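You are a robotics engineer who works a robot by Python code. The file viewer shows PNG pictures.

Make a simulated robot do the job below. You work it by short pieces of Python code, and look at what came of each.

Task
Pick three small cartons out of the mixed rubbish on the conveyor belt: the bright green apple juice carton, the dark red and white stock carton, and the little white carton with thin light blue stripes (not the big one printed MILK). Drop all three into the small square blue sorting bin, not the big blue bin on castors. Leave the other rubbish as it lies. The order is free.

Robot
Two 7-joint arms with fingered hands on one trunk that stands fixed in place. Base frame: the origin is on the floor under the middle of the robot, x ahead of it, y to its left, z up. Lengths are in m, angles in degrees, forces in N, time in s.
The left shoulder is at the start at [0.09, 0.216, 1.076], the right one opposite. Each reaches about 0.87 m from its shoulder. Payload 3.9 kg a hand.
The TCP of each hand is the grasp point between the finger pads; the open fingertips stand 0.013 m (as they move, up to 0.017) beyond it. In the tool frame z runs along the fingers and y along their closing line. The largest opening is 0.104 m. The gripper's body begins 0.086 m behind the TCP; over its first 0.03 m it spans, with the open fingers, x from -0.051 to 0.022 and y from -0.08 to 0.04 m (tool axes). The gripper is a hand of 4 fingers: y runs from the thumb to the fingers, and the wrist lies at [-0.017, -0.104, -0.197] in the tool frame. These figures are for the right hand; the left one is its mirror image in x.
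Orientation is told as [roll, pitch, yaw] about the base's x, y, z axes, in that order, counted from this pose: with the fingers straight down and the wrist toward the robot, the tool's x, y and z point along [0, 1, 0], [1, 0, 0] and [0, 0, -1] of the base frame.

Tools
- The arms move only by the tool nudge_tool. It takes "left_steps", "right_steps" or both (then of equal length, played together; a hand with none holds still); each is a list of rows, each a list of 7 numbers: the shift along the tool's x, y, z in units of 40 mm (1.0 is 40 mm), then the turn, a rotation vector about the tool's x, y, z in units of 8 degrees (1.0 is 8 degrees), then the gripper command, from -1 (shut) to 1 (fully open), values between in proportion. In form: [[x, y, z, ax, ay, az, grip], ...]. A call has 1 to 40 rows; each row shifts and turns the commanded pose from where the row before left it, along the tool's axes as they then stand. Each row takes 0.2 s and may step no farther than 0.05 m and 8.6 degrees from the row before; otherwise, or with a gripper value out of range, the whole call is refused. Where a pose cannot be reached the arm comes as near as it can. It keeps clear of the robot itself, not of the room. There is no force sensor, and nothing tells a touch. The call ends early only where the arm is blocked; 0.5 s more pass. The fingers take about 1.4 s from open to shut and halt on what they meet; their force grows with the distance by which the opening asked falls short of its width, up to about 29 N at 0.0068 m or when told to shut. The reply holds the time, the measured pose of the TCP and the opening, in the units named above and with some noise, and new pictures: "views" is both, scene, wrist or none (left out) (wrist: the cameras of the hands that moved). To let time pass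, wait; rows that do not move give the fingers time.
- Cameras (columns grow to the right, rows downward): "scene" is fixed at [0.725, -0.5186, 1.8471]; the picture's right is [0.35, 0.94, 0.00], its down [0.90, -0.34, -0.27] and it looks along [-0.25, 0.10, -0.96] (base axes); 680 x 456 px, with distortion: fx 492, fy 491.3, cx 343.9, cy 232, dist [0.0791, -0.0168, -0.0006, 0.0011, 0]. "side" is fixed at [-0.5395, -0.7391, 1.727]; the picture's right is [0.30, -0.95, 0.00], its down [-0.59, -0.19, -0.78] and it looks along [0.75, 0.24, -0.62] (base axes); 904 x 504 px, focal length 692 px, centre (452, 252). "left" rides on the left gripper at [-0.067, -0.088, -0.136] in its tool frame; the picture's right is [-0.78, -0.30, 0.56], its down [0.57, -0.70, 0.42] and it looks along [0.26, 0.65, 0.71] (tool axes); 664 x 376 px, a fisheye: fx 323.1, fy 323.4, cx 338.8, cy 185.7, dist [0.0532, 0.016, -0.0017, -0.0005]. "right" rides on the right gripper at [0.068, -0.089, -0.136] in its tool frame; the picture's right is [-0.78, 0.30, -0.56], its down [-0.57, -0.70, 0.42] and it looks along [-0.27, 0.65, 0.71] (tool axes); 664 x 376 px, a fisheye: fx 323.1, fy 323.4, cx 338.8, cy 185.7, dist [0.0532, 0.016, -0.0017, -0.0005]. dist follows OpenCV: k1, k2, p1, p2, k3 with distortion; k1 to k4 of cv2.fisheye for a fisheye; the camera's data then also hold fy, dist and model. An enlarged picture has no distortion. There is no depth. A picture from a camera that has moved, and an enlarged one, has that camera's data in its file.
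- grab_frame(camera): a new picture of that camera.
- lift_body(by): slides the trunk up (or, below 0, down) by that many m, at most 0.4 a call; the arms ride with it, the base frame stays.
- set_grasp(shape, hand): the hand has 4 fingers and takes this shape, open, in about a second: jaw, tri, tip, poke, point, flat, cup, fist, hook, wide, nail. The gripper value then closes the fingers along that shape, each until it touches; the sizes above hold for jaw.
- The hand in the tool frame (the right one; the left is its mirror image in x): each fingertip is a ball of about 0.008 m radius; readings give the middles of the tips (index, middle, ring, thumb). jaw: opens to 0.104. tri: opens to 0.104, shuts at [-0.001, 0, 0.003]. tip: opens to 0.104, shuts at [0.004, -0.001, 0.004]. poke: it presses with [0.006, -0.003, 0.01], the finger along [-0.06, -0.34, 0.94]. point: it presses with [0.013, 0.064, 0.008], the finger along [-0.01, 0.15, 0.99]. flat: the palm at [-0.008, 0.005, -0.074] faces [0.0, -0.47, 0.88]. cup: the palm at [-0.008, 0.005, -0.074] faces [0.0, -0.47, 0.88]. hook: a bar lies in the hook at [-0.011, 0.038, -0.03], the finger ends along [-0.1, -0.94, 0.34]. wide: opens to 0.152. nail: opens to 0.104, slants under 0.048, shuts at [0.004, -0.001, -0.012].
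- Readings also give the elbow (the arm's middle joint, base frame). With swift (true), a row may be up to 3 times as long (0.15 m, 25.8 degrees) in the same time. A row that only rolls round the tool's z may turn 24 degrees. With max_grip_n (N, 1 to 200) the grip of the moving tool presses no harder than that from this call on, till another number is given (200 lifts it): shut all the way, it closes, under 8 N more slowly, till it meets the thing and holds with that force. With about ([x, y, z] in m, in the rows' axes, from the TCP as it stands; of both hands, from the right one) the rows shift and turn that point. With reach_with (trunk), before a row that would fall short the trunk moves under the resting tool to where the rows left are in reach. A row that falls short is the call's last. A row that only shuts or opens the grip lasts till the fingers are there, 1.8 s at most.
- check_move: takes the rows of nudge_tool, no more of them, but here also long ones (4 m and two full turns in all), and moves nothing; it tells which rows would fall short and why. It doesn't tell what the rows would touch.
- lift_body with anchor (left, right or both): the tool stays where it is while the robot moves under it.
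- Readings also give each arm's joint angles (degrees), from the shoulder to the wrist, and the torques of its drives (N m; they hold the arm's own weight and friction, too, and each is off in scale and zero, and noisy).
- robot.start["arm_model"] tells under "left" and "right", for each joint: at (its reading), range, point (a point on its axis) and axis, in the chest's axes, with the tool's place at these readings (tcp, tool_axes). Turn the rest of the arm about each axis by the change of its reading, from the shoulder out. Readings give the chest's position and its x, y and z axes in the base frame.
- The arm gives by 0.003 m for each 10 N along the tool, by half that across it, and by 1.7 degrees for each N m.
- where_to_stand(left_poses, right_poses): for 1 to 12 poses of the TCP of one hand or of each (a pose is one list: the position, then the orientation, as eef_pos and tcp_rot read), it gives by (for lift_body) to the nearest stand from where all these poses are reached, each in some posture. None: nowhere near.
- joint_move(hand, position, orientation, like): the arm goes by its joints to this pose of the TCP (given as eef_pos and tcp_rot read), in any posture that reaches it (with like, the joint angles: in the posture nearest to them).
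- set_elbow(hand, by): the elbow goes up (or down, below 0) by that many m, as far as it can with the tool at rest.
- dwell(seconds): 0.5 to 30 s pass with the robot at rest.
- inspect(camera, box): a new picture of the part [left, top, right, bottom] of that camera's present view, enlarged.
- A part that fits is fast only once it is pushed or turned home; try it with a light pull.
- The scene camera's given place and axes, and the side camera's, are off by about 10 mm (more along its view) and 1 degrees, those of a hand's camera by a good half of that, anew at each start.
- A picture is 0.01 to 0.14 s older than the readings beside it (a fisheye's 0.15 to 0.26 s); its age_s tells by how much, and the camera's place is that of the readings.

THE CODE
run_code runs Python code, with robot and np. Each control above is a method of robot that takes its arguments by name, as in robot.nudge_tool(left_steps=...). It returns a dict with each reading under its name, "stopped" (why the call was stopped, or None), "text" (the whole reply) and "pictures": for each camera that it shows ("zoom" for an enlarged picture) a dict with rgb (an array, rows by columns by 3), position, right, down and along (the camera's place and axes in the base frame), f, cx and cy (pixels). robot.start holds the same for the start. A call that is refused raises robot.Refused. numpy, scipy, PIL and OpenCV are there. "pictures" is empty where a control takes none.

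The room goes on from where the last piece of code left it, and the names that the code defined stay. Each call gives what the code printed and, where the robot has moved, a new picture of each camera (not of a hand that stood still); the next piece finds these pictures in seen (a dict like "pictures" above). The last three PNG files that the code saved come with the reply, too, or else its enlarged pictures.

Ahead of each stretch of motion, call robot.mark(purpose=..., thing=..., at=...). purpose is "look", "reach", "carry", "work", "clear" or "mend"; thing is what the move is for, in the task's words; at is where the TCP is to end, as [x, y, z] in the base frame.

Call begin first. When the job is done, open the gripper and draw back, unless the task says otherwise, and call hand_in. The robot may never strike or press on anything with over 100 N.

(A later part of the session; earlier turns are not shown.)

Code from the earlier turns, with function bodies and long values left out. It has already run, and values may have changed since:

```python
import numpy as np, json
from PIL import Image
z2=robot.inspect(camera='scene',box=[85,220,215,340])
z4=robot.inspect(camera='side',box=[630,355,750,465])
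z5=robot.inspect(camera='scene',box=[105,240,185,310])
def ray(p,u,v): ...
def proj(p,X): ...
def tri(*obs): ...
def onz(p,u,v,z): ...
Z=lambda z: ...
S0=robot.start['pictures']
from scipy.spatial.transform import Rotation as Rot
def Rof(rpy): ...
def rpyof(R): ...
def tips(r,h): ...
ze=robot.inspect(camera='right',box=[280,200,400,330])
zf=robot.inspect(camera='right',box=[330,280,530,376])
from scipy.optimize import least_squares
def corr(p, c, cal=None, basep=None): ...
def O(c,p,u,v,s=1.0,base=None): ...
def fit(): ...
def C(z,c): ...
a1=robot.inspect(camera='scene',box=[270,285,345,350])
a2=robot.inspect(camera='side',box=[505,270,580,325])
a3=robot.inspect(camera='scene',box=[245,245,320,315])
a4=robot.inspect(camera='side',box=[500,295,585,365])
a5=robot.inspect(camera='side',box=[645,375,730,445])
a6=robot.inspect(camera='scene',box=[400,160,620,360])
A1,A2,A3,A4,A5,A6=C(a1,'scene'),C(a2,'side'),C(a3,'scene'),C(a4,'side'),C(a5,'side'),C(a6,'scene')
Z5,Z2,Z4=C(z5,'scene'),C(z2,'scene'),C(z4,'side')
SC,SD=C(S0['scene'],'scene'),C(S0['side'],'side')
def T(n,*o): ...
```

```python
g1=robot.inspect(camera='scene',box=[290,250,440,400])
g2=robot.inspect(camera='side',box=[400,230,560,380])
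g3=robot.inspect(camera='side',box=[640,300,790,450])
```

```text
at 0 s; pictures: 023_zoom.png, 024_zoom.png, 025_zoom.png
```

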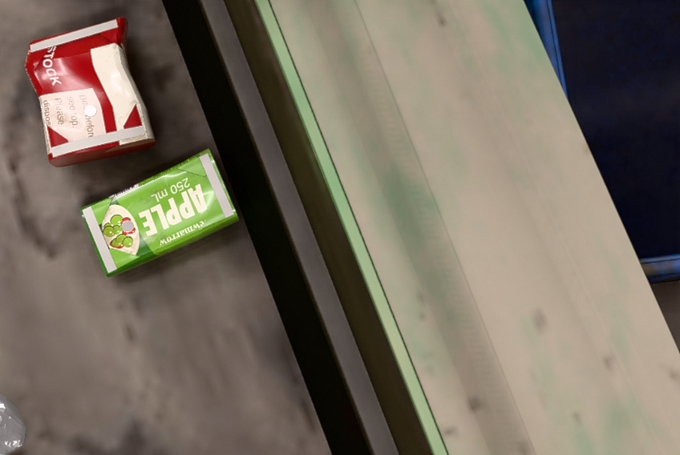

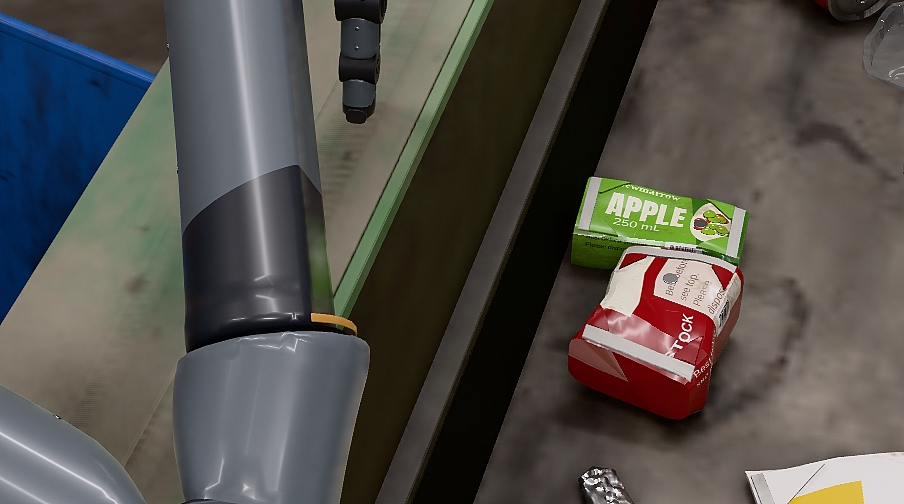

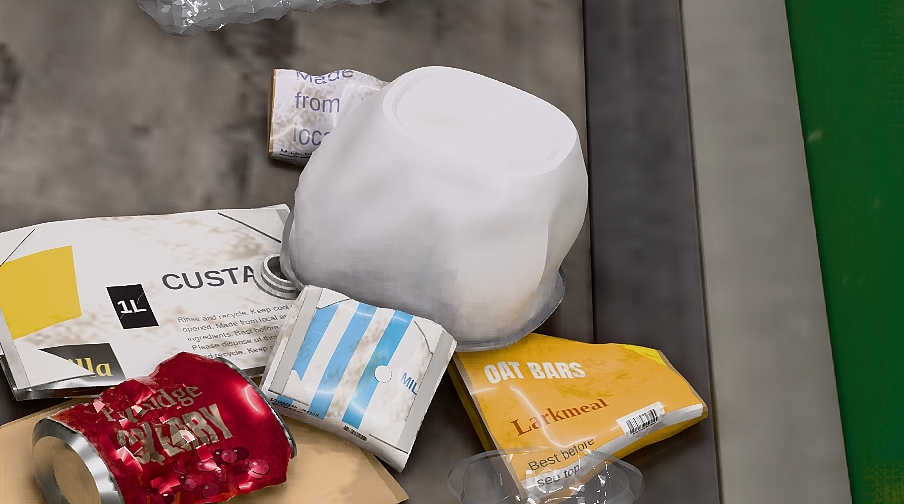

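```python
G1,G2,G3=C(g1,'scene'),C(g2,'side'),C(g3,'side')
RC=corr(S0['right'],'right'); ZE=corr(Z(ze),'right',None,S0['right']); LC=S0['left']; ZF=corr(Z(zf),'right',None,S0['right'])
def plane(p,a,b):
    o,d1=ray(p,*a); _,d2=ray(p,*b); n=np.cross(d1,d2); n/=np.linalg.norm(n); return n,n@o
def line(name,*pl):
    out=[]
    for x in(.45,.6):
        A=np.array([n[1:] for n,d in pl]); b=np.array([d-n[0]*x for n,d in pl])
        s=np.linalg.lstsq(A,b,rcond=None)[0]; out.append((x,s,A@s-b))
    print(name,out)
line('lip outer',plane(G1,(269,0),(448,454)),plane(G2,(474,0),(335,292)),plane(ZE,(245,0),(0,545)))
line('lip inner',plane(G1,(254,0),(432,454)),plane(G2,(493,0),(346,316)),plane(ZE,(283,0),(0,680)))
line('ledge wall',plane(G1,(221,0),(400,454)),plane(G2,(581,0),(375,503)))
line('ledge inner',plane(G1,(198,0),(373,454)),plane(G2,(608,0),(408,503)))
line('skirt belt',plane(G1,(161,0),(333,454)),plane(G2,(658,0),(474,503)))
line('shelf outer',plane(G1,(524,0),(679,348)),plane(G2,(168,60),(0,322)),plane(RC,(186,92),(44,243)))
print('skirt on belt',onz(G1,161,0,.695),onz(G1,333,454,.695),onz(G2,658,0,.695),onz(G2,474,503,.695))
# tub
for u,v in[(250,278),(330,274),(410,280),(437,380),(180,310)]: print('tub outline',[onz(Z2,u,v,z) for z in(.71,.75,.80)])
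T('tub top centre',(SC,122,331),(G3,482,118))
T('tub top near-left',(Z2,300,345),(G3,392,118))
T('spout',(Z5,512,372),(A5,275,35))
T('can top',(Z2,405,70),(Z4,195,345))
```

```text
lip outer [(0.45, array([-0.4543,  0.8998]), array([0.0006, 0.0004, 0.0002])), (0.6, array([-0.4542,  0.8981]), array([0.0007, 0.0004, 0.0003]))]
lip inner [(0.45, array([-0.4635,  0.8954]), array([0.0009, 0.0006, 0.0004])), (0.6, array([-0.4629,  0.892 ]), array([0.0008, 0.0005, 0.0003]))]
ledge wall [(0.45, array([-0.476 ,  0.7496]), array([-0.,  0.])), (0.6, array([-0.4745,  0.7439]), array([-0.,  0.]))]
ledge inner [(0.45, array([-0.4918,  0.7427]), array([-0.,  0.])), (0.6, array([-0.491 ,  0.7383]), array([-0.,  0.]))]
skirt belt [(0.45, array([-0.5175,  0.7014]), array([-0.,  0.])), (0.6, array([-0.5168,  0.698 ]), array([-0.,  0.]))]
shelf outer [(0.45, array([-0.2981,  0.8937]), array([-0.0005,  0.0003, -0.0008])), (0.6, array([-0.2945,  0.8852]), array([-0.0015,  0.0009, -0.0023]))]
skirt on belt [ 0.4282 -0.5176  0.695 ] [ 0.7925 -0.5158  0.695 ] [ 0.8597 -0.5161  0.695 ] [ 0.3474 -0.5162  0.695 ]
tub outline [array([ 0.3801, -0.9379,  0.71  ]), array([ 0.3922, -0.9235,  0.75  ]), array([ 0.4072, -0.9054,  0.8   ])]
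tub outline [array([ 0.3953, -0.8916,  0.71  ]), array([ 0.4068, -0.8788,  0.75  ]), array([ 0.4212, -0.8627,  0.8   ])]
tub outline [array([ 0.4164, -0.8469,  0.71  ]), array([ 0.4272, -0.8357,  0.75  ]), array([ 0.4407, -0.8216,  0.8   ])]
tub outline [array([ 0.4806, -0.848 ,  0.71  ]), array([ 0.4892, -0.8367,  0.75  ]), array([ 0.4998, -0.8225,  0.8   ])]
tub outline [array([ 0.3838, -0.9826,  0.71  ]), array([ 0.3958, -0.9666,  0.75  ]), array([ 0.4107, -0.9465,  0.8   ])]
tub top centre [ 0.4825 -0.9289  0.8101] [0.0007 0.0007]
tub top near-left [ 0.4587 -0.8816  0.8191] [0.0004 0.0004]
spout [ 0.4279 -0.8409  0.717 ] [0.0005 0.0005]
can top [ 0.291  -0.8057  0.7217] [0.0054 0.0054]
at 0 s; pictures: none, as the robot has not moved
```

```python
AM=robot.start['arm_model']
def fk(q,h='right',chest=(0,0,1.0517)):
    m=AM[h]; R=np.eye(3); t=np.zeros(3); pts=[]; axs=[]
    for i in range(7):
        p=np.array(m['point'][i]); a=np.array(m['axis'][i]); a=a/np.linalg.norm(a)
        pts.append(R@p+t+chest); axs.append(R@a)
        Ri=Rot.from_rotvec(a*np.radians(q[i]-m['at'][i])).as_matrix()
        t=R@(p-Ri@p)+t; R=R@Ri
    return R@np.array(m['tcp'])+t+chest, R@np.array(m['tool_axes']).T, np.array(pts), np.array(axs)
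def ik(P,R,q0,h='right',chest=(0,0,1.0517),elb=None,w=0.002):
    rg=np.array(AM[h]['range']); q0=np.clip(q0,rg[:,0]+1,rg[:,1]-1)
    def f(q):
        p,Rr,pts,_=fk(q,h,chest)
        r=list((p-P)*100)+list(Rot.from_matrix(Rr@R.T).as_rotvec()*30)+list(w*(q-q0))
        if elb is not None: r.append((pts[3][2]-elb)*5)
        return r
    s=least_squares(f,q0,bounds=(rg[:,0],rg[:,1])); p,Rr,pts,_=fk(s.x,h,chest)
    return s.x,np.linalg.norm(p-P),pts
def rows_between(P0,Ra,P1,Rb,n,g):
    out=[];P=np.array(P0,float);R=Ra
    rv=Rot.from_matrix(Ra.T@Rb).as_rotvec()
    for i in range(1,n+1):
        Pn=np.array(P0)+(np.array(P1)-P0)*i/n; Rn=Ra@Rot.from_rotvec(rv*i/n).as_matrix()
        out.append(list(R.T@(Pn-P)/.04)+list(np.degrees(Rot.from_matrix(R.T@Rn).as_rotvec())/8)+[g]); P,R=Pn,Rn
    return out
q0=np.array(AM['right']['at'])
for n,P,rpy in[('stock',[.485,-.593,.72],[0,0,-96]),('stock2',[.485,-.593,.72],[0,0,84]),('apple',[.588,-.578,.712],[0,0,3]),('stripe',[.355,-.888,.73],[0,0,-100]),('stripe t',[.355,-.888,.73],[-15,0,0]),('bin',[.55,-.07,.72],[0,0,0])]:
    for e in(.95,1.05,1.15,1.25):
        q,err,pts=ik(np.array(P),Rof(rpy),q0,elb=e); print(n,np.round(q),round(err,4),pts[3],pts[5],pts[6])
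P0=np.array(robot.start['right_eef_pos']);Rr0=Rof(robot.start['right_tcp_rot'])
r=robot.check_move(right_steps=rows_between(P0,Rr0,[.485,-.593,.9],Rof([0,0,-96]),12,1)+rows_between(np.array([.485,-.593,.9]),Rof([0,0,-96]),[.485,-.593,.72],Rof([0,0,-96]),5,1))
print(r)
```

```text
stock [  9.  69. -20.  93.  34. -94. 111.] 0.0 [ 0.1298 -0.4878  0.9466] [ 0.4791 -0.4874  0.9165] [ 0.4757 -0.5203  0.8726]
stock [ 26.  87. -51.  97.  52. -82. 123.] 0.0 [ 0.1488 -0.5039  1.0364] [ 0.4791 -0.4874  0.9166] [ 0.4757 -0.5203  0.8726]
stock [  75.   92. -111.   99.   62.  -69.  132.] 0.0 [ 0.1852 -0.4893  1.1108] [ 0.4791 -0.4874  0.9166] [ 0.4757 -0.5203  0.8727]
stock [ 102.   84. -147.   99.   70.  -58.  137.] 0.0001 [ 0.2196 -0.4637  1.154 ] [ 0.4792 -0.4874  0.9166] [ 0.4757 -0.5202  0.8727]
stock2 [  43.   56.    2.   27.   73. -108. -116.] 0.0006 [ 0.2596 -0.4375  0.9741] [ 0.4902 -0.698   0.9167] [ 0.4938 -0.6651  0.8728]
stock2 [  49.   65.  -42.   25.  113.  -99. -117.] 0.0002 [ 0.2584 -0.4477  1.0031] [ 0.4906 -0.6984  0.9167] [ 0.4941 -0.6655  0.8727]
stock2 [  54.   66.  -63.   23.  129.  -97. -120.] 0.001 [ 0.2642 -0.4459  1.0144] [ 0.4899 -0.6975  0.9171] [ 0.4934 -0.6647  0.8731]
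stock2 [  57.   67.  -72.   24.  137.  -95. -120.] 0.0018 [ 0.2646 -0.4467  1.02  ] [ 0.4891 -0.6966  0.9176] [ 0.4927 -0.6639  0.8736]
apple [ 15.  67. -13.  74.  74. -50. -11.] 0.0 [ 0.1547 -0.4812  0.9458] [ 0.4845 -0.6003  0.9085] [ 0.5176 -0.5985  0.8646]
apple [ 33.  84. -52.  76.  99. -33.  -9.] 0.0 [ 0.1705 -0.4976  1.0322] [ 0.4845 -0.6003  0.9085] [ 0.5176 -0.5985  0.8646]
apple [  74.   85. -109.   73.  133.  -21.  -25.] 0.0001 [ 0.2153 -0.4785  1.0991] [ 0.4845 -0.6002  0.9086] [ 0.5176 -0.5985  0.8647]
apple [  89.   79. -132.   66.  164.  -21.  -46.] 0.0003 [ 0.2475 -0.4564  1.1211] [ 0.4844 -0.6     0.9088] [ 0.5175 -0.5983  0.8648]
stripe [ 26.  67.  -8.  25.  32. -59.  64.] 0.0002 [ 0.1888 -0.4767  0.966 ] [ 0.3564 -0.7819  0.9265] [ 0.3507 -0.8145  0.8826]
stripe [ 40.  63.  -3.   7.  21. -53.  57.] 0.0005 [ 0.2359 -0.4595  0.9894] [ 0.3562 -0.7816  0.9266] [ 0.3505 -0.8143  0.8827]
stripe [ 43.  63.  18.   3.  -2. -51.  56.] 0.0022 [ 0.2392 -0.4607  1.0018] [ 0.355  -0.7797  0.9268] [ 0.3494 -0.8124  0.883 ]
stripe [ 44.  63.  31.   2. -15. -50.  55.] 0.0027 [ 0.2362 -0.4636  1.0061] [ 0.3548 -0.7792  0.927 ] [ 0.3492 -0.812   0.8832]
stripe t [ 19.  74.  10.  21.  88. -57. -76.] 0.0163 [ 0.1543 -0.4966  0.995 ] [ 0.2459 -0.8303  0.9256] [ 0.279  -0.8435  0.8838]
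stripe t [ 19.  74.   8.  20.  90. -56. -76.] 0.0163 [ 0.155  -0.4968  0.9964] [ 0.2459 -0.8303  0.9257] [ 0.2791 -0.8435  0.8839]
stripe t [ 20.  75.   6.  20.  92. -56. -77.] 0.0163 [ 0.1556 -0.4969  0.9977] [ 0.246  -0.8303  0.9259] [ 0.2791 -0.8435  0.884 ]
stripe t [ 20.  75.   4.  19.  94. -56. -77.] 0.0163 [ 0.1562 -0.4969  0.999 ] [ 0.246  -0.8303  0.926 ] [ 0.2791 -0.8435  0.8841]
bin [-66. 147.  44. 128.  33. -37. 115.] 0.0949 [ 0.2434 -0.4006  1.1845] [ 0.4031 -0.1716  0.9727] [ 0.4365 -0.1656  0.9294]
bin [-66. 147.  44. 128.  33. -37. 115.] 0.0949 [ 0.2434 -0.4006  1.1845] [ 0.4031 -0.1716  0.9727] [ 0.4365 -0.1656  0.9294]
bin [-66. 147.  44. 128.  33. -37. 115.] 0.0949 [ 0.2434 -0.4006  1.1845] [ 0.4031 -0.1715  0.9727] [ 0.4365 -0.1656  0.9294]
bin [-66. 147.  44. 128.  33. -37. 115.] 0.0949 [ 0.2434 -0.4006  1.1845] [ 0.4031 -0.1715  0.9727] [ 0.4365 -0.1656  0.9295]
{'stopped': None, 'text': 'every row is in reach\nright fingertips at the last pose, as now bent (base frame): [[0.49, -0.652, 0.717], [0.467, -0.65, 0.716], [0.443, -0.647, 0.72], [0.49, -0.532, 0.72]]', 'every row is in reach': '', 'right fingertips at the last pose, as now bent (base frame)': [[0.49, -0.652, 0.717], [0.467, -0.65, 0.716], [0.443, -0.647, 0.72], [0.49, -0.532, 0.72]], 'pictures': {}}
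at 0 s; pictures: scene, side
```

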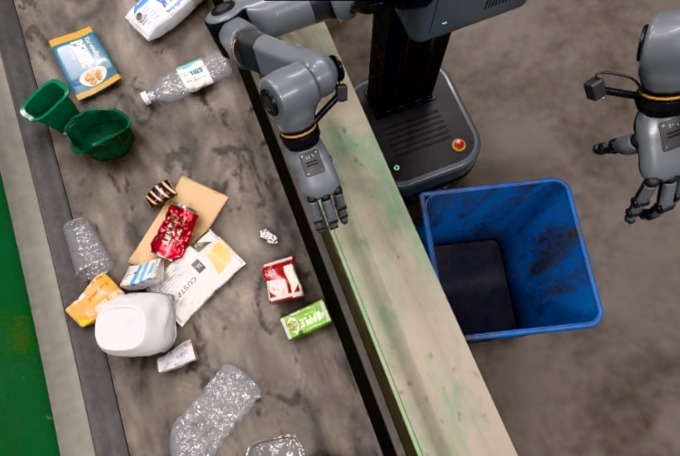

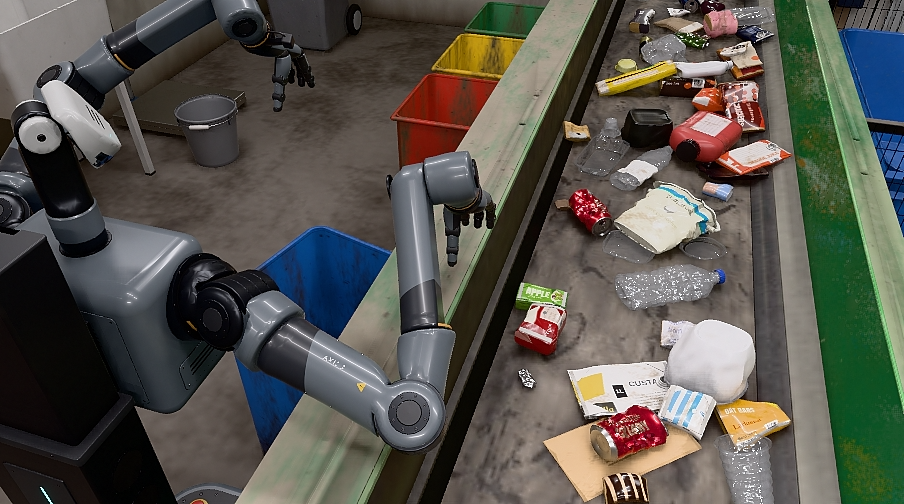

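```python
from scipy.interpolate import PchipInterpolator, CubicSpline
from scipy.spatial.transform import Slerp
def Rg(yaw,tx=0,ty=0):
    # yaw about z, then tilt about the yawed tool axes (deg)
    return Rof([0,0,yaw])@Rot.from_euler('xy',[tx,ty],degrees=True).as_matrix()
def dguard(P):
    P=np.atleast_2d(P); dy=np.maximum(np.maximum(-0.468-P[:,1],P[:,1]+0.294),0); dz=np.maximum(P[:,2]-0.90,0)
    return np.hypot(dy,dz)
def seg(a,b,n=12): return a+(b-a)*np.linspace(0,1,n)[:,None]
def clear(q,chest):
    p,R,pts,_=fk(q,'right',chest)
    hand=np.array([[x,y,z] for x in(-.051,.025) for y,z in((-.069,.012),(.075,.012),(-.08,-.1),(.06,-.06),(.04,-.11))])@R.T+p
    cam=p+R@np.array([.068,-.089,-.136])
    return np.array([dguard(seg(pts[2],pts[3])).min()-.058,dguard(np.vstack([seg(pts[3],pts[4]),seg(pts[4],pts[5])])).min()-.045,dguard(seg(pts[5],p+R@np.array([-.017,-.04,-.11]))).min()-.045,dguard(hand).min(),dguard(cam).min()-.028])
def dik(q,P,R,chest):
    q=np.array(q,float); rg=np.array(AM['right']['range'])
    for _ in range(30):
        p,Rr,pts,ax=fk(q,'right',chest)
        e=np.r_[P-p,Rot.from_matrix(R@Rr.T).as_rotvec()]
        if np.linalg.norm(e)<1e-5: break
        J=np.vstack([np.cross(ax,p-pts).T,ax.T])
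        q=np.clip(q+np.degrees(J.T@np.linalg.solve(J@J.T+1e-4*np.eye(6),e)),rg[:,0],rg[:,1])
    return q,np.linalg.norm(e[:3])
def lin(wps,n=10):
    out=[]
    for (Pa,Ra),(Pb,Rb) in zip(wps[:-1],wps[1:]):
        rv=Rot.from_matrix(Ra.T@Rb).as_rotvec()
        for i in range(1,n+1): out.append((np.array(Pa)+(np.array(Pb)-Pa)*i/n,Ra@Rot.from_rotvec(rv*i/n).as_matrix()))
    return out
def sim(path,q,chest,every=10):
    mn=np.ones(5)
    for i,(P,R) in enumerate(path):
        q,e=dik(q,P,R,chest); c=clear(q,chest); mn=np.minimum(mn,c)
        if (i+1)%every==0 or i==len(path)-1:
            print(np.round(P,3),np.round(q),'err %.3f'%e,'elb',np.round(fk(q,'right',chest)[2][3],3),'min clr',np.round(mn,3)); mn=np.ones(5)
    return q
print(Rg(-96,15)[:,2],Rg(-96,15)[:,1])
for lift in(0,.06,.12):
    ch=np.array([0,0,1.0517+lift]); print('lift',lift)
    Rs=Rg(-96,15); Ra=Rg(3,0); Rt=Rg(-100,-10)
    w=[(P0+[0,0,lift],Rr0),([.495,-.63,.93],Rs),([.495,-.595,.727],Rs),([.495,-.62,.98],Rs),([.54,-.17,.98],Rg(-10)),([.56,-.09,.78],Rg(0)),([.56,-.17,.97],Rg(0)),([.588,-.58,.97],Ra),([.588,-.58,.712],Ra),([.588,-.58,.98],Ra),([.56,-.17,.98],Rg(0)),([.56,-.09,.78],Rg(0)),([.55,-.17,.97],Rg(0)),([.45,-.55,.97],Rg(-60)),([.355,-.87,.85],Rt),([.355,-.888,.73],Rt)]
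    sim(lin(w),q0,ch)
```

```text
[ 0.0271  0.2574 -0.9659] [-0.101  -0.9606 -0.2588]
lift 0
[ 0.495 -0.63   0.93 ] [-41. 133.  17.  78. 110. -72.  93.] err 0.000 elb [ 0.164 -0.444  1.21 ] min clr [0.037 0.051 0.132 0.051 0.17 ]
[ 0.495 -0.595  0.727] [-66. 147.  16.  81. 118. -41. 107.] err 0.035 elb [ 0.238 -0.411  1.177] min clr [0.146 0.057 0.05  0.05  0.055]
[ 0.495 -0.62   0.98 ] [-32. 140.   7.  76. 120. -73.  89.] err 0.000 elb [ 0.169 -0.416  1.241] min clr [0.148 0.059 0.053 0.055 0.058]
[ 0.54 -0.17  0.98] [-25. 147.  38. 126.  93. -49.  83.] err 0.000 elb [ 0.165 -0.372  1.28 ] min clr [0.159 0.239 0.147 0.058 0.202]
[ 0.56 -0.09  0.78] [-66. 147.  53. 118.  47. -44. 108.] err 0.106 elb [ 0.244 -0.397  1.188] min clr [0.148 0.129 0.082 0.07  0.193]
[ 0.56 -0.17  0.97] [-56. 137.  67. 120.  82. -57.  71.] err 0.000 elb [ 0.197 -0.423  1.211] min clr [0.148 0.137 0.09  0.08  0.2  ]
[ 0.588 -0.58   0.97 ] [-66. 125.  59.  67. 125. -52. -15.] err 0.000 elb [ 0.16  -0.465  1.173] min clr [0.136 0.222 0.135 0.058 0.178]
[ 0.588 -0.58   0.712] [ 19.  73. -24.  74.  83. -44.  -9.] err 0.000 elb [ 0.156 -0.491  0.975] min clr [0.021 0.03  0.073 0.057 0.021]
[ 0.588 -0.58   0.98 ] [ 35.  89. -16.  78.  91. -71.  -5.] err 0.000 elb [ 0.162 -0.5    1.075] min clr [0.035 0.046 0.086 0.083 0.021]
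[ 0.56 -0.17  0.98] [ 57.  69. -37. 126.  62. -91.  63.] err 0.000 elb [ 0.263 -0.451  1.044] min clr [0.086 0.099 0.145 0.068 0.188]
[ 0.56 -0.09  0.78] [ 47.  53. -61. 120.  30. -80.  75.] err 0.000 elb [ 0.279 -0.408  0.949] min clr [-0.009 -0.007  0.125  0.093  0.23 ]
[ 0.55 -0.17  0.97] [ 56.  70. -37. 129.  61. -90.  64.] err 0.000 elb [ 0.256 -0.456  1.042] min clr [0.001 0.007 0.123 0.09  0.229]
[ 0.45 -0.55  0.97] [ 26. 138. -38. 123.  87. -56.  86.] err 0.000 elb [ 0.043 -0.432  1.252] min clr [0.093 0.106 0.135 0.058 0.178]
[ 0.355 -0.87   0.85 ] [ 14. 104. -47.  69.  64. -59.  95.] err 0.000 elb [ 0.104 -0.507  1.107] min clr [0.115 0.161 0.142 0.061 0.149]
[ 0.355 -0.888  0.73 ] [ 18.  85. -51.  51.  54. -52.  96.] err 0.000 elb [ 0.135 -0.505  1.014] min clr [0.061 0.073 0.235 0.301 0.283]
lift 0.06
[ 0.495 -0.63   0.93 ] [ 22.  90. -21.  86.  69. -94.  98.] err 0.000 elb [ 0.139 -0.506  1.119] min clr [0.093 0.106 0.157 0.072 0.184]
[ 0.495 -0.595  0.727] [ 16.  74. -32.  83.  55. -78. 108.] err 0.000 elb [ 0.146 -0.493  1.031] min clr [0.076 0.042 0.041 0.052 0.056]
[ 0.495 -0.62   0.98 ] [  26.   92.  -19.   87.   71. -100.   97.] err 0.000 elb [ 0.142 -0.505  1.134] min clr [0.089 0.059 0.053 0.055 0.058]
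[ 0.54 -0.17  0.98] [ 50.  67. -41. 132.  50. -94.  76.] err 0.000 elb [ 0.255 -0.452  1.072] min clr [0.114 0.127 0.147 0.058 0.202]
[ 0.56 -0.09  0.78] [ 43.  50. -65. 115.  23. -74.  76.] err 0.000 elb [ 0.268 -0.402  0.982] min clr [0.024 0.014 0.128 0.084 0.236]
[ 0.56 -0.17  0.97] [ 50.  69. -43. 128.  53. -84.  66.] err 0.000 elb [ 0.249 -0.458  1.08 ] min clr [0.034 0.027 0.123 0.09  0.229]
[ 0.588 -0.58   0.97 ] [ 30.  92. -24.  81.  97. -58.  -5.] err 0.000 elb [ 0.147 -0.504  1.138] min clr [0.134 0.147 0.135 0.058 0.178]
[ 0.588 -0.58   0.712] [ 23.  70. -35.  67.  87. -36. -14.] err 0.000 elb [ 0.174 -0.482  1.024] min clr [0.066 0.054 0.086 0.083 0.021]
[ 0.588 -0.58   0.98 ] [ 31.  93. -24.  81.  97. -59.  -5.] err 0.000 elb [ 0.148 -0.504  1.141] min clr [0.082 0.071 0.086 0.083 0.021]
[ 0.56 -0.17  0.98] [ 51.  69. -42. 128.  54. -85.  65.] err 0.000 elb [ 0.251 -0.457  1.084] min clr [0.126 0.139 0.145 0.068 0.188]
[ 0.56 -0.09  0.78] [ 43.  50. -65. 115.  23. -74.  77.] err 0.000 elb [ 0.268 -0.402  0.983] min clr [0.025 0.014 0.125 0.093 0.23 ]
[ 0.55 -0.17  0.97] [ 50.  71. -42. 131.  53. -84.  67.] err 0.000 elb [ 0.243 -0.462  1.083] min clr [0.035 0.027 0.123 0.09  0.229]
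[ 0.45 -0.55  0.97] [ 19. 135. -41. 125.  76. -51.  95.] err 0.000 elb [ 0.059 -0.441  1.303] min clr [0.137 0.15  0.135 0.058 0.178]
[ 0.355 -0.87   0.85 ] [ 13.  97. -48.  66.  59. -57.  99.] err 0.000 elb [ 0.11  -0.511  1.132] min clr [0.165 0.179 0.142 0.061 0.149]
[ 0.355 -0.888  0.73 ] [ 23.  73. -55.  36.  51. -47.  94.] err 0.000 elb [ 0.163 -0.486  1.025] min clr [0.069 0.074 0.235 0.301 0.283]
lift 0.12
[ 0.495 -0.63   0.93 ] [ 17.  84. -19.  85.  64. -90.  99.] err 0.000 elb [ 0.139 -0.505  1.146] min clr [0.15  0.163 0.164 0.084 0.191]
[ 0.495 -0.595  0.727] [ 16.  66. -33.  74.  48. -74. 106.] err 0.000 elb [ 0.156 -0.475  1.052] min clr [0.095 0.042 0.041 0.052 0.056]
[ 0.495 -0.62   0.98 ] [ 19.  87. -17.  88.  67. -95.  99.] err 0.000 elb [ 0.138 -0.507  1.166] min clr [0.107 0.059 0.053 0.055 0.058]
[ 0.54 -0.17  0.98] [ 42.  64. -45. 131.  40. -90.  77.] err 0.000 elb [ 0.242 -0.452  1.099] min clr [0.141 0.154 0.147 0.058 0.202]
[ 0.56 -0.09  0.78] [ 38.  45. -67. 108.  16. -69.  77.] err 0.000 elb [ 0.255 -0.39   1.013] min clr [0.055 0.033 0.128 0.084 0.236]
[ 0.56 -0.17  0.97] [ 44.  67. -47. 128.  44. -79.  67.] err 0.000 elb [ 0.239 -0.458  1.112] min clr [0.064 0.045 0.123 0.09  0.229]
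[ 0.588 -0.58   0.97 ] [ 28.  91. -30.  82.  97. -50.  -5.] err 0.000 elb [ 0.146 -0.505  1.187] min clr [0.169 0.181 0.135 0.058 0.178]
[ 0.588 -0.58   0.712] [ 27.  62. -39.  55.  91. -33. -23.] err 0.000 elb [ 0.197 -0.46   1.056] min clr [0.098 0.058 0.086 0.083 0.021]
[ 0.588 -0.58   0.98 ] [ 29.  92. -30.  82.  97. -51.  -5.] err 0.000 elb [ 0.146 -0.505  1.191] min clr [0.113 0.077 0.086 0.083 0.021]
[ 0.56 -0.17  0.98] [ 45.  68. -46. 128.  45. -79.  67.] err 0.000 elb [ 0.241 -0.459  1.118] min clr [0.16  0.173 0.145 0.068 0.188]
[ 0.56 -0.09  0.78] [ 38.  46. -67. 108.  16. -69.  77.] err 0.000 elb [ 0.256 -0.391  1.016] min clr [0.058 0.034 0.125 0.093 0.23 ]
[ 0.55 -0.17  0.97] [ 43.  69. -47. 130.  44. -79.  68.] err 0.000 elb [ 0.234 -0.463  1.117] min clr [0.066 0.047 0.123 0.09  0.229]
[ 0.45 -0.55  0.97] [ 12. 129. -41. 125.  64. -48. 105.] err 0.000 elb [ 0.078 -0.459  1.342] min clr [0.172 0.182 0.135 0.058 0.178]
[ 0.355 -0.87   0.85 ] [ 13.  88. -49.  59.  53. -54. 101.] err 0.000 elb [ 0.12  -0.509  1.149] min clr [0.194 0.187 0.142 0.061 0.149]
[ 0.355 -0.888  0.73 ] [  36.   65. -111.   25.   91.  -32.  100.] err 0.034 elb [ 0.198 -0.463  1.062] min clr [0.102 0.094 0.231 0.301 0.283]
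at 0 s; pictures: none, as the robot has not moved
```

```python
from PIL import ImageDraw
def draw(p,pts,name,lines=[],r=3):
    im=Image.fromarray(np.array(p['rgb'])); d=ImageDraw.Draw(im)
    for i,(u,v) in enumerate(proj(p,pts)):
        d.ellipse([u-r,v-r,u+r,v+r],outline=(255,0,255)); d.text((u+4,v-4),str(i),fill=(255,255,0))
    for L in lines:
        d.line([tuple(x) for x in proj(p,L)],fill=(0,255,255))
    im.save(name)
w1=robot.inspect(camera='scene',box=[190,0,400,200]); w2=robot.inspect(camera='side',box=[330,130,560,330])
p,R,pts,ax=fk(q0)
W1,W2=C(w1,'scene'),C(w2,'side')
def circ(c,r,p):
    d=c-p['position']; d/=np.linalg.norm(d); a=np.cross(d,[0,0,1.]);a/=np.linalg.norm(a);b=np.cross(d,a)
    t=np.linspace(0,2*np.pi,40)[:,None]; return c+r*(np.cos(t)*a+np.sin(t)*b)
for W,n in((W1,'w1.png'),(W2,'w2.png')):
    draw(W,np.vstack([pts,p,p+R@[.068,-.089,-.136]]),n,[circ(pts[5],.045,W),seg(pts[5]-ax[5]*.06,pts[5]+ax[5]*.06),seg(pts[6]-ax[6]*.1,pts[6]+ax[6]*.06)])
```

```text
at 0 s; pictures: w1.png, w2.png
```

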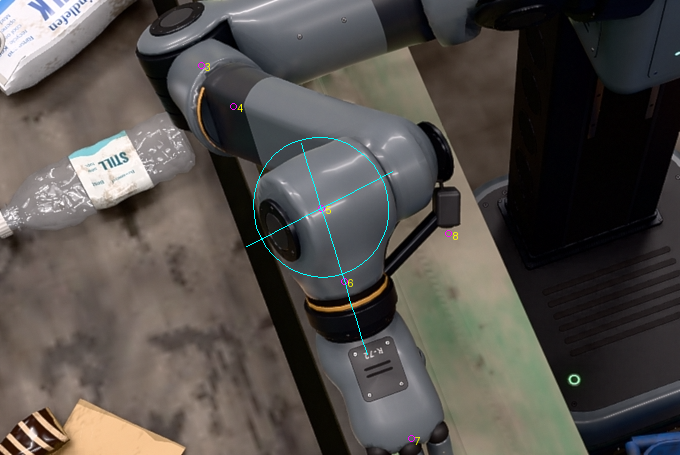

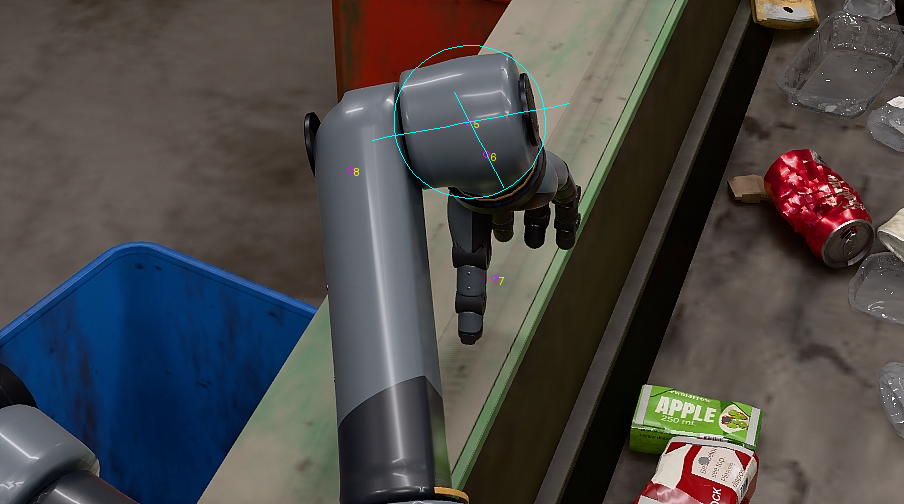

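```python
def clear(q,chest):
    p,R,pts,ax=fk(q,'right',chest)
    hand=np.array([[x,y,z] for x in(-.051,.025) for y,z in((-.069,.012),(.075,.012),(-.08,-.1),(.06,-.06),(.04,-.11))])@R.T+p
    cam=p+R@np.array([.072,-.092,-.142]); fe=pts[5]-ax[5]*.062
    up=min(dguard(seg(pts[2],pts[3])).min()-.058,dguard(seg(pts[2],pts[3]+ax[3]*.06)).min()-.05)
    fore=min(dguard(seg(pts[3],pts[4])).min()-.05,dguard(seg(pts[4],fe)).min()-.04,dguard(pts[5]-ax[5]*.09).min()-.025)
    return np.array([up,fore,dguard(seg(pts[5],p+R@np.array([-.017,-.04,-.11]))).min()-.052,dguard(hand).min(),dguard(cam).min()-.026])
print(Rg(84,0,-15)[:,2],Rg(3,0,10)[:,2])
for lift in(.05,.10):
    ch=np.array([0,0,1.0517+lift]); print('lift',lift)
    Rs=Rg(84,0,-20); Ra=Rg(3,0,10); Rt=Rg(-100,-10)
    w=[(P0+[0,0,lift],Rr0),([.47,-.6,.93],Rs),([.48,-.595,.722],Rs),([.48,-.6,.98],Rs),([.54,-.17,.98],Rg(30,0,-10)),([.56,-.09,.82],Rg(20)),([.56,-.17,.97],Rg(10)),([.588,-.58,.97],Ra),([.588,-.58,.712],Ra),([.588,-.58,.98],Ra),([.56,-.17,.98],Rg(20)),([.56,-.09,.82],Rg(20)),([.55,-.17,.97],Rg(10)),([.5,-.58,.97],Rg(-40)),([.355,-.87,.85],Rt),([.355,-.888,.73],Rt)]
    sim(lin(w),q0,ch)
```

```text
[ 0.2574 -0.0271 -0.9659] [-0.0091  0.1734 -0.9848]
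lift 0.05
[ 0.47 -0.6   0.93] [   9.   76.   20.   71.  108. -101. -101.] err 0.000 elb [ 0.124 -0.504  1.046] min clr [0.061 0.069 0.152 0.041 0.177]
[ 0.48  -0.595  0.722] [  13.   60.    6.   56.   97.  -88. -120.] err 0.000 elb [ 0.15  -0.472  0.973] min clr [0.015 0.022 0.113 0.05  0.18 ]
[ 0.48 -0.6   0.98] [  17.   79.   17.   68.  108. -105.  -98.] err 0.000 elb [ 0.142 -0.504  1.069] min clr [0.023 0.031 0.113 0.051 0.181]
[ 0.54 -0.17  0.98] [ 46.  73. -35. 132.  62. -76.  33.] err 0.000 elb [ 0.23  -0.471  1.076] min clr [0.096 0.105 0.138 0.06  0.169]
[ 0.56 -0.09  0.82] [ 40.  53. -53. 120.  36. -69.  50.] err 0.000 elb [ 0.255 -0.418  0.979] min clr [0.021 0.023 0.12  0.075 0.215]
[ 0.56 -0.17  0.97] [ 45.  67. -35. 127.  57. -82.  52.] err 0.000 elb [ 0.244 -0.458  1.053] min clr [0.029 0.033 0.118 0.081 0.22 ]
[ 0.588 -0.58   0.97 ] [ 30.  82. -10.  71.  95. -71.  -9.] err 0.000 elb [ 0.17  -0.498  1.088] min clr [0.104 0.112 0.126 0.053 0.191]
[ 0.588 -0.58   0.712] [ 24.  61. -17.  55.  90. -52. -26.] err 0.000 elb [ 0.19  -0.464  0.986] min clr [0.028 0.025 0.098 0.081 0.045]
[ 0.588 -0.58   0.98 ] [ 31.  82. -10.  71.  95. -72.  -9.] err 0.000 elb [ 0.171 -0.498  1.092] min clr [0.038 0.041 0.098 0.081 0.045]
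[ 0.56 -0.17  0.98] [ 46.  70. -33. 126.  65. -76.  41.] err 0.000 elb [ 0.238 -0.465  1.066] min clr [0.108 0.116 0.135 0.063 0.2  ]
[ 0.56 -0.09  0.82] [ 40.  53. -53. 120.  36. -68.  51.] err 0.000 elb [ 0.256 -0.419  0.982] min clr [0.024 0.025 0.117 0.077 0.217]
[ 0.55 -0.17  0.97] [ 45.  69. -34. 130.  57. -82.  53.] err 0.000 elb [ 0.237 -0.463  1.057] min clr [0.031 0.035 0.118 0.081 0.22 ]
[ 0.5  -0.58  0.97] [-18.  88.  23. 108.  61. -74.  55.] err 0.000 elb [ 0.064 -0.513  1.098] min clr [0.11  0.118 0.128 0.058 0.186]
[ 0.355 -0.87   0.85 ] [ -2.  80.  -5.  62.  36. -69.  86.] err 0.000 elb [ 0.094 -0.507  1.047] min clr [0.094 0.102 0.155 0.087 0.16 ]
[ 0.355 -0.888  0.73 ] [ 17.  65. -22.  33.  29. -52.  85.] err 0.000 elb [ 0.16  -0.476  0.988] min clr [0.031 0.033 0.228 0.301 0.283]
lift 0.1
[ 0.47 -0.6   0.93] [   7.   72.   18.   71.  105.  -98. -104.] err 0.000 elb [ 0.121 -0.499  1.074] min clr [0.102 0.11  0.164 0.047 0.195]
[ 0.48  -0.595  0.722] [  19.   56.    3.   45.   93.  -86. -127.] err 0.000 elb [ 0.176 -0.457  1.013] min clr [0.055 0.05  0.113 0.05  0.18 ]
[ 0.48 -0.6   0.98] [  13.   75.   17.   69.  106. -101. -101.] err 0.000 elb [ 0.135 -0.501  1.095] min clr [0.059 0.06  0.113 0.051 0.181]
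[ 0.54 -0.17  0.98] [ 37.  67. -33. 132.  52. -76.  31.] err 0.000 elb [ 0.222 -0.464  1.078] min clr [0.119 0.127 0.138 0.06  0.169]
[ 0.56 -0.09  0.82] [ 32.  47. -51. 115.  28. -66.  46.] err 0.000 elb [ 0.235 -0.402  0.986] min clr [0.028 0.025 0.12  0.075 0.215]
[ 0.56 -0.17  0.97] [ 36.  60. -32. 127.  46. -82.  49.] err 0.000 elb [ 0.233 -0.446  1.05 ] min clr [0.034 0.035 0.118 0.081 0.22 ]
[ 0.588 -0.58   0.97 ] [ 24.  75.  -3.  72.  87. -70. -10.] err 0.000 elb [ 0.17  -0.493  1.1  ] min clr [0.1   0.108 0.126 0.053 0.191]
[ 0.588 -0.58   0.712] [ 28.  52. -12.  42.  85. -52. -36.] err 0.000 elb [ 0.218 -0.435  1.013] min clr [0.055 0.032 0.098 0.081 0.045]
[ 0.588 -0.58   0.98 ] [ 25.  75.  -3.  72.  88. -71. -10.] err 0.000 elb [ 0.17  -0.494  1.104] min clr [0.059 0.046 0.098 0.081 0.045]
[ 0.56 -0.17  0.98] [ 37.  64. -31. 126.  55. -76.  39.] err 0.000 elb [ 0.229 -0.457  1.07 ] min clr [0.112 0.12  0.135 0.063 0.2  ]
[ 0.56 -0.09  0.82] [ 32.  47. -52. 115.  28. -66.  47.] err 0.000 elb [ 0.237 -0.404  0.99 ] min clr [0.032 0.028 0.117 0.077 0.217]
[ 0.55 -0.17  0.97] [ 35.  62. -33. 129.  47. -82.  51.] err 0.000 elb [ 0.227 -0.453  1.056] min clr [0.038 0.037 0.118 0.081 0.22 ]
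[ 0.5  -0.58  0.97] [-13.  79.  16. 108.  52. -74.  54.] err 0.000 elb [ 0.064 -0.509  1.101] min clr [0.106 0.114 0.128 0.058 0.186]
[ 0.355 -0.87   0.85 ] [  2.  70.  -2.  56.  26. -67.  84.] err 0.000 elb [ 0.107 -0.494  1.055] min clr [0.099 0.104 0.155 0.087 0.16 ]
[ 0.355 -0.888  0.73 ] [  38.   67. -109.   26.   88.  -34.   99.] err 0.007 elb [ 0.203 -0.466  1.055] min clr [0.067 0.055 0.227 0.301 0.283]
at 0 s; pictures: none, as the robot has not moved
```

```python
def make(wps,vmax=.04,rmax=7.5,v0=.015,v1=.012,acc=.012):
    """wps: list of (P,R,grip); smooth path through them -> list of (P,R,g)"""
    P=np.array([w[0] for w in wps],float); Rs=[w[1] for w in wps]; G=np.array([w[2] for w in wps],float)
    ang=[np.degrees(Rot.from_matrix(a.T@b).magnitude()) for a,b in zip(Rs[:-1],Rs[1:])]
    s=np.r_[0,np.cumsum(np.maximum(np.linalg.norm(np.diff(P,axis=0),axis=1),np.array(ang)/rmax*vmax)+1e-6)]
    mid=Rs[len(Rs)//2]; RV=np.array([Rot.from_matrix(mid.T@r).as_rotvec() for r in Rs])
    f=PchipInterpolator(s,np.c_[P,RV,G]); ss=np.linspace(0,s[-1],1500); Y=f(ss)
    RR=Rot.from_rotvec(Y[:,3:6]); d=np.maximum(np.linalg.norm(np.diff(Y[:,:3],axis=0),axis=1),np.degrees((RR[:-1].inv()*RR[1:]).magnitude())/rmax*vmax)+1e-9
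    L=np.r_[0,np.cumsum(d)]
    v=np.minimum(vmax,np.minimum(np.sqrt(v0**2+2*acc*L),np.sqrt(v1**2+2*acc*.6*(L[-1]-L))))
    t=np.r_[0,np.cumsum(d/v[1:])]; n=int(np.ceil(t[-1]))
    Y=f(np.interp(np.linspace(0,t[-1],n+1)[1:],t,ss))
    return [(y[:3],mid@Rot.from_rotvec(y[3:6]).as_matrix(),float(np.clip(y[6],-1,1))) for y in Y]
def torows(P,R,path):
    out=[]
    for Pn,Rn,g in path:
        out.append([float(x) for x in list(R.T@(Pn-P)/.04)+list(np.degrees(Rot.from_matrix(R.T@Rn).as_rotvec())/8)+[g]]); P,R=Pn,Rn
    return out
ST={}
def sync(r):
    ST['r']=r; ST['P']=np.array(r['right_eef_pos']); ST['R']=Rof(r['right_tcp_rot']); ST['q']=np.array(r['right_joint angles']); ST['ch']=np.array(r['chest position'])
def show(r):
    print('t',r['t'],'stopped',r['stopped'],'P',r['right_eef_pos'],r['right_tcp_rot'],'w',r['right_gripper_width'],'\n q',r['right_joint angles'],'elb',r['right_elbow'],'chest',r['chest position'],'clr',np.round(clear(np.array(r['right_joint angles']),np.array(r['chest position'])),3))
def go(path,**k):
    rows=torows(ST['P'],ST['R'],path)
    r=robot.nudge_tool(right_steps=rows,**k); sync(r); show(r)
    print(' err',ST['P']-path[-1][0],np.degrees(Rot.from_matrix(ST['R']@path[-1][1].T).as_rotvec()))
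    return r
def preview(path,every=5): return sim([(a,b) for a,b,_ in path],ST['q'],ST['ch'],every)
Rs=Rg(84,0,-18); Gs=np.array([.478,-.594,.722])
robot.mark(purpose='reach',thing='dark red and white stock carton',at=Gs.tolist())
r=robot.lift_body(by=0.10); sync(r); show(r)
path=make([(ST['P'],ST['R'],1),([.45,-.58,1.0],Rg(50,0,-10),1),([.468,-.595,.90],Rg(80,0,-17),1),(Gs+[-.006,0,.105],Rs,1)])
print(len(path)); preview(path); print(robot.check_move(right_steps=torows(ST['P'],ST['R'],path))['text'])
r=go(path,views='both')
```

```text
t 1.8 stopped None P [0.4109, -0.4475, 1.0748] [-0.1, 0.0, 0.0] w 0.1035 
 q [-24.9, 69.3, 51.7, 132.8, 80.5, -86.8, 20.7] elb [0.0122, -0.4993, 1.0784] chest [0.0009, 0.0001, 1.1509] clr [0.124 0.132 0.233 0.163 0.291]
15
[ 0.437 -0.551  1.037] [-18.  72.  44. 105.  95. -85. -32.] err 0.000 elb [ 0.04  -0.504  1.085] min clr [0.124 0.132 0.219 0.125 0.25 ]
[ 0.461 -0.591  0.955] [ -2.  74.  25.  81. 105. -91. -83.] err 0.000 elb [ 0.092 -0.504  1.081] min clr [0.127 0.135 0.176 0.059 0.218]
[ 0.472 -0.594  0.827] [   9.   65.   10.   65.  100.  -92. -112.] err 0.000 elb [ 0.133 -0.485  1.04 ] min clr [0.083 0.091 0.116 0.049 0.184]
every row is in reach
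right fingertips at the last pose, as now bent (base frame): [[0.466, -0.533, 0.82], [0.488, -0.535, 0.827], [0.51, -0.537, 0.838], [0.465, -0.653, 0.826]]
t 5.3 stopped None P [0.4707, -0.5924, 0.825] [-17.8, -0.1, 84.0] w 0.1035 
 q [8.8, 64.2, 11.0, 65.3, 98.9, -92.4, -111.4] elb [0.1313, -0.4863, 1.0386] chest [0.0005, 0.0001, 1.1514] clr [0.08  0.088 0.114 0.048 0.182]
 err [-0.0013  0.0016 -0.002 ] [0.1204 0.1885 0.0002]
at 5 s; pictures: scene, right, left, side
```

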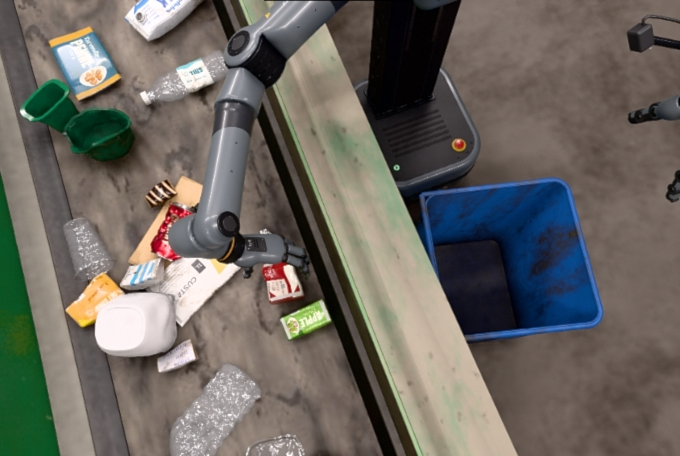

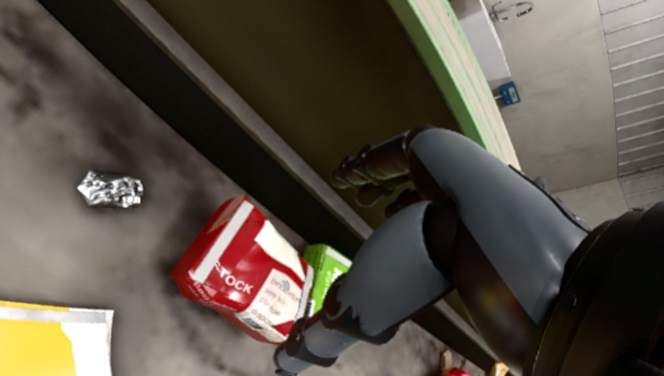

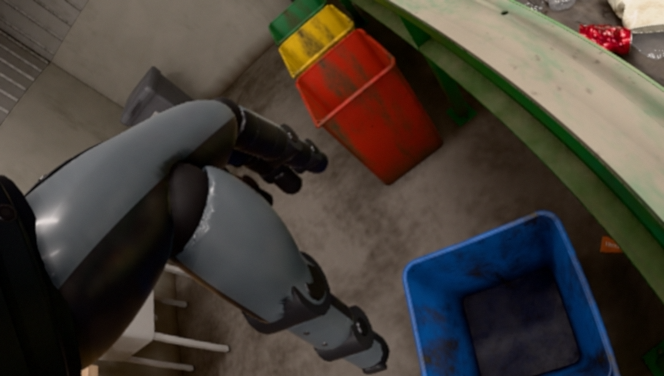

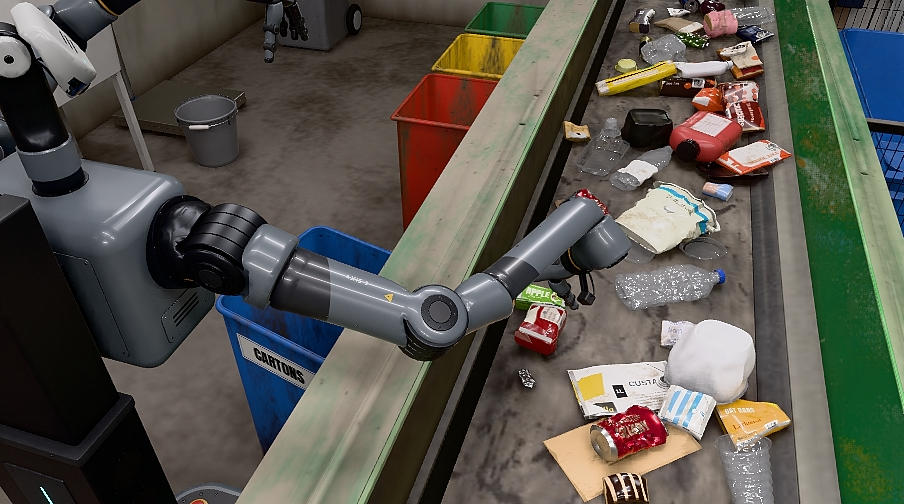

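```python
b1=robot.inspect(camera='right',box=[160,180,350,360]); b2=robot.inspect(camera='scene',box=[235,220,325,300]); b3=robot.inspect(camera='side',box=[520,255,620,325])
RB=seen['right']; t1=tips(ST['r'],'right')
print(proj(C(b2,'scene'),t1)); print(proj(C(b3,'side'),t1))
B1=corr(Z(b1),'right',None,RB)
print(proj(B1,[[0.503,-0.5946,0.7553],[0.4475,-0.5548,0.7508],[0.44,-0.6218,0.7435],[0.5295,-0.5637,0.7463]]))
```

```text
[[459.1682 200.0112]
 [471.4673 251.3855]
 [486.4188 299.6387]
 [153.9922 305.9875]]
[[ 37.5975 287.766 ]
 [ 65.5478 223.1687]
 [ 88.8829 144.9838]
 [476.1685 366.6258]]
[[470.8236 334.6331]
 [361.6325  86.5596]
 [182.6845 330.0951]
 [546.4855 274.5337]]
at 5 s; pictures: 034_zoom.png, 035_zoom.png, 036_zoom.png
```

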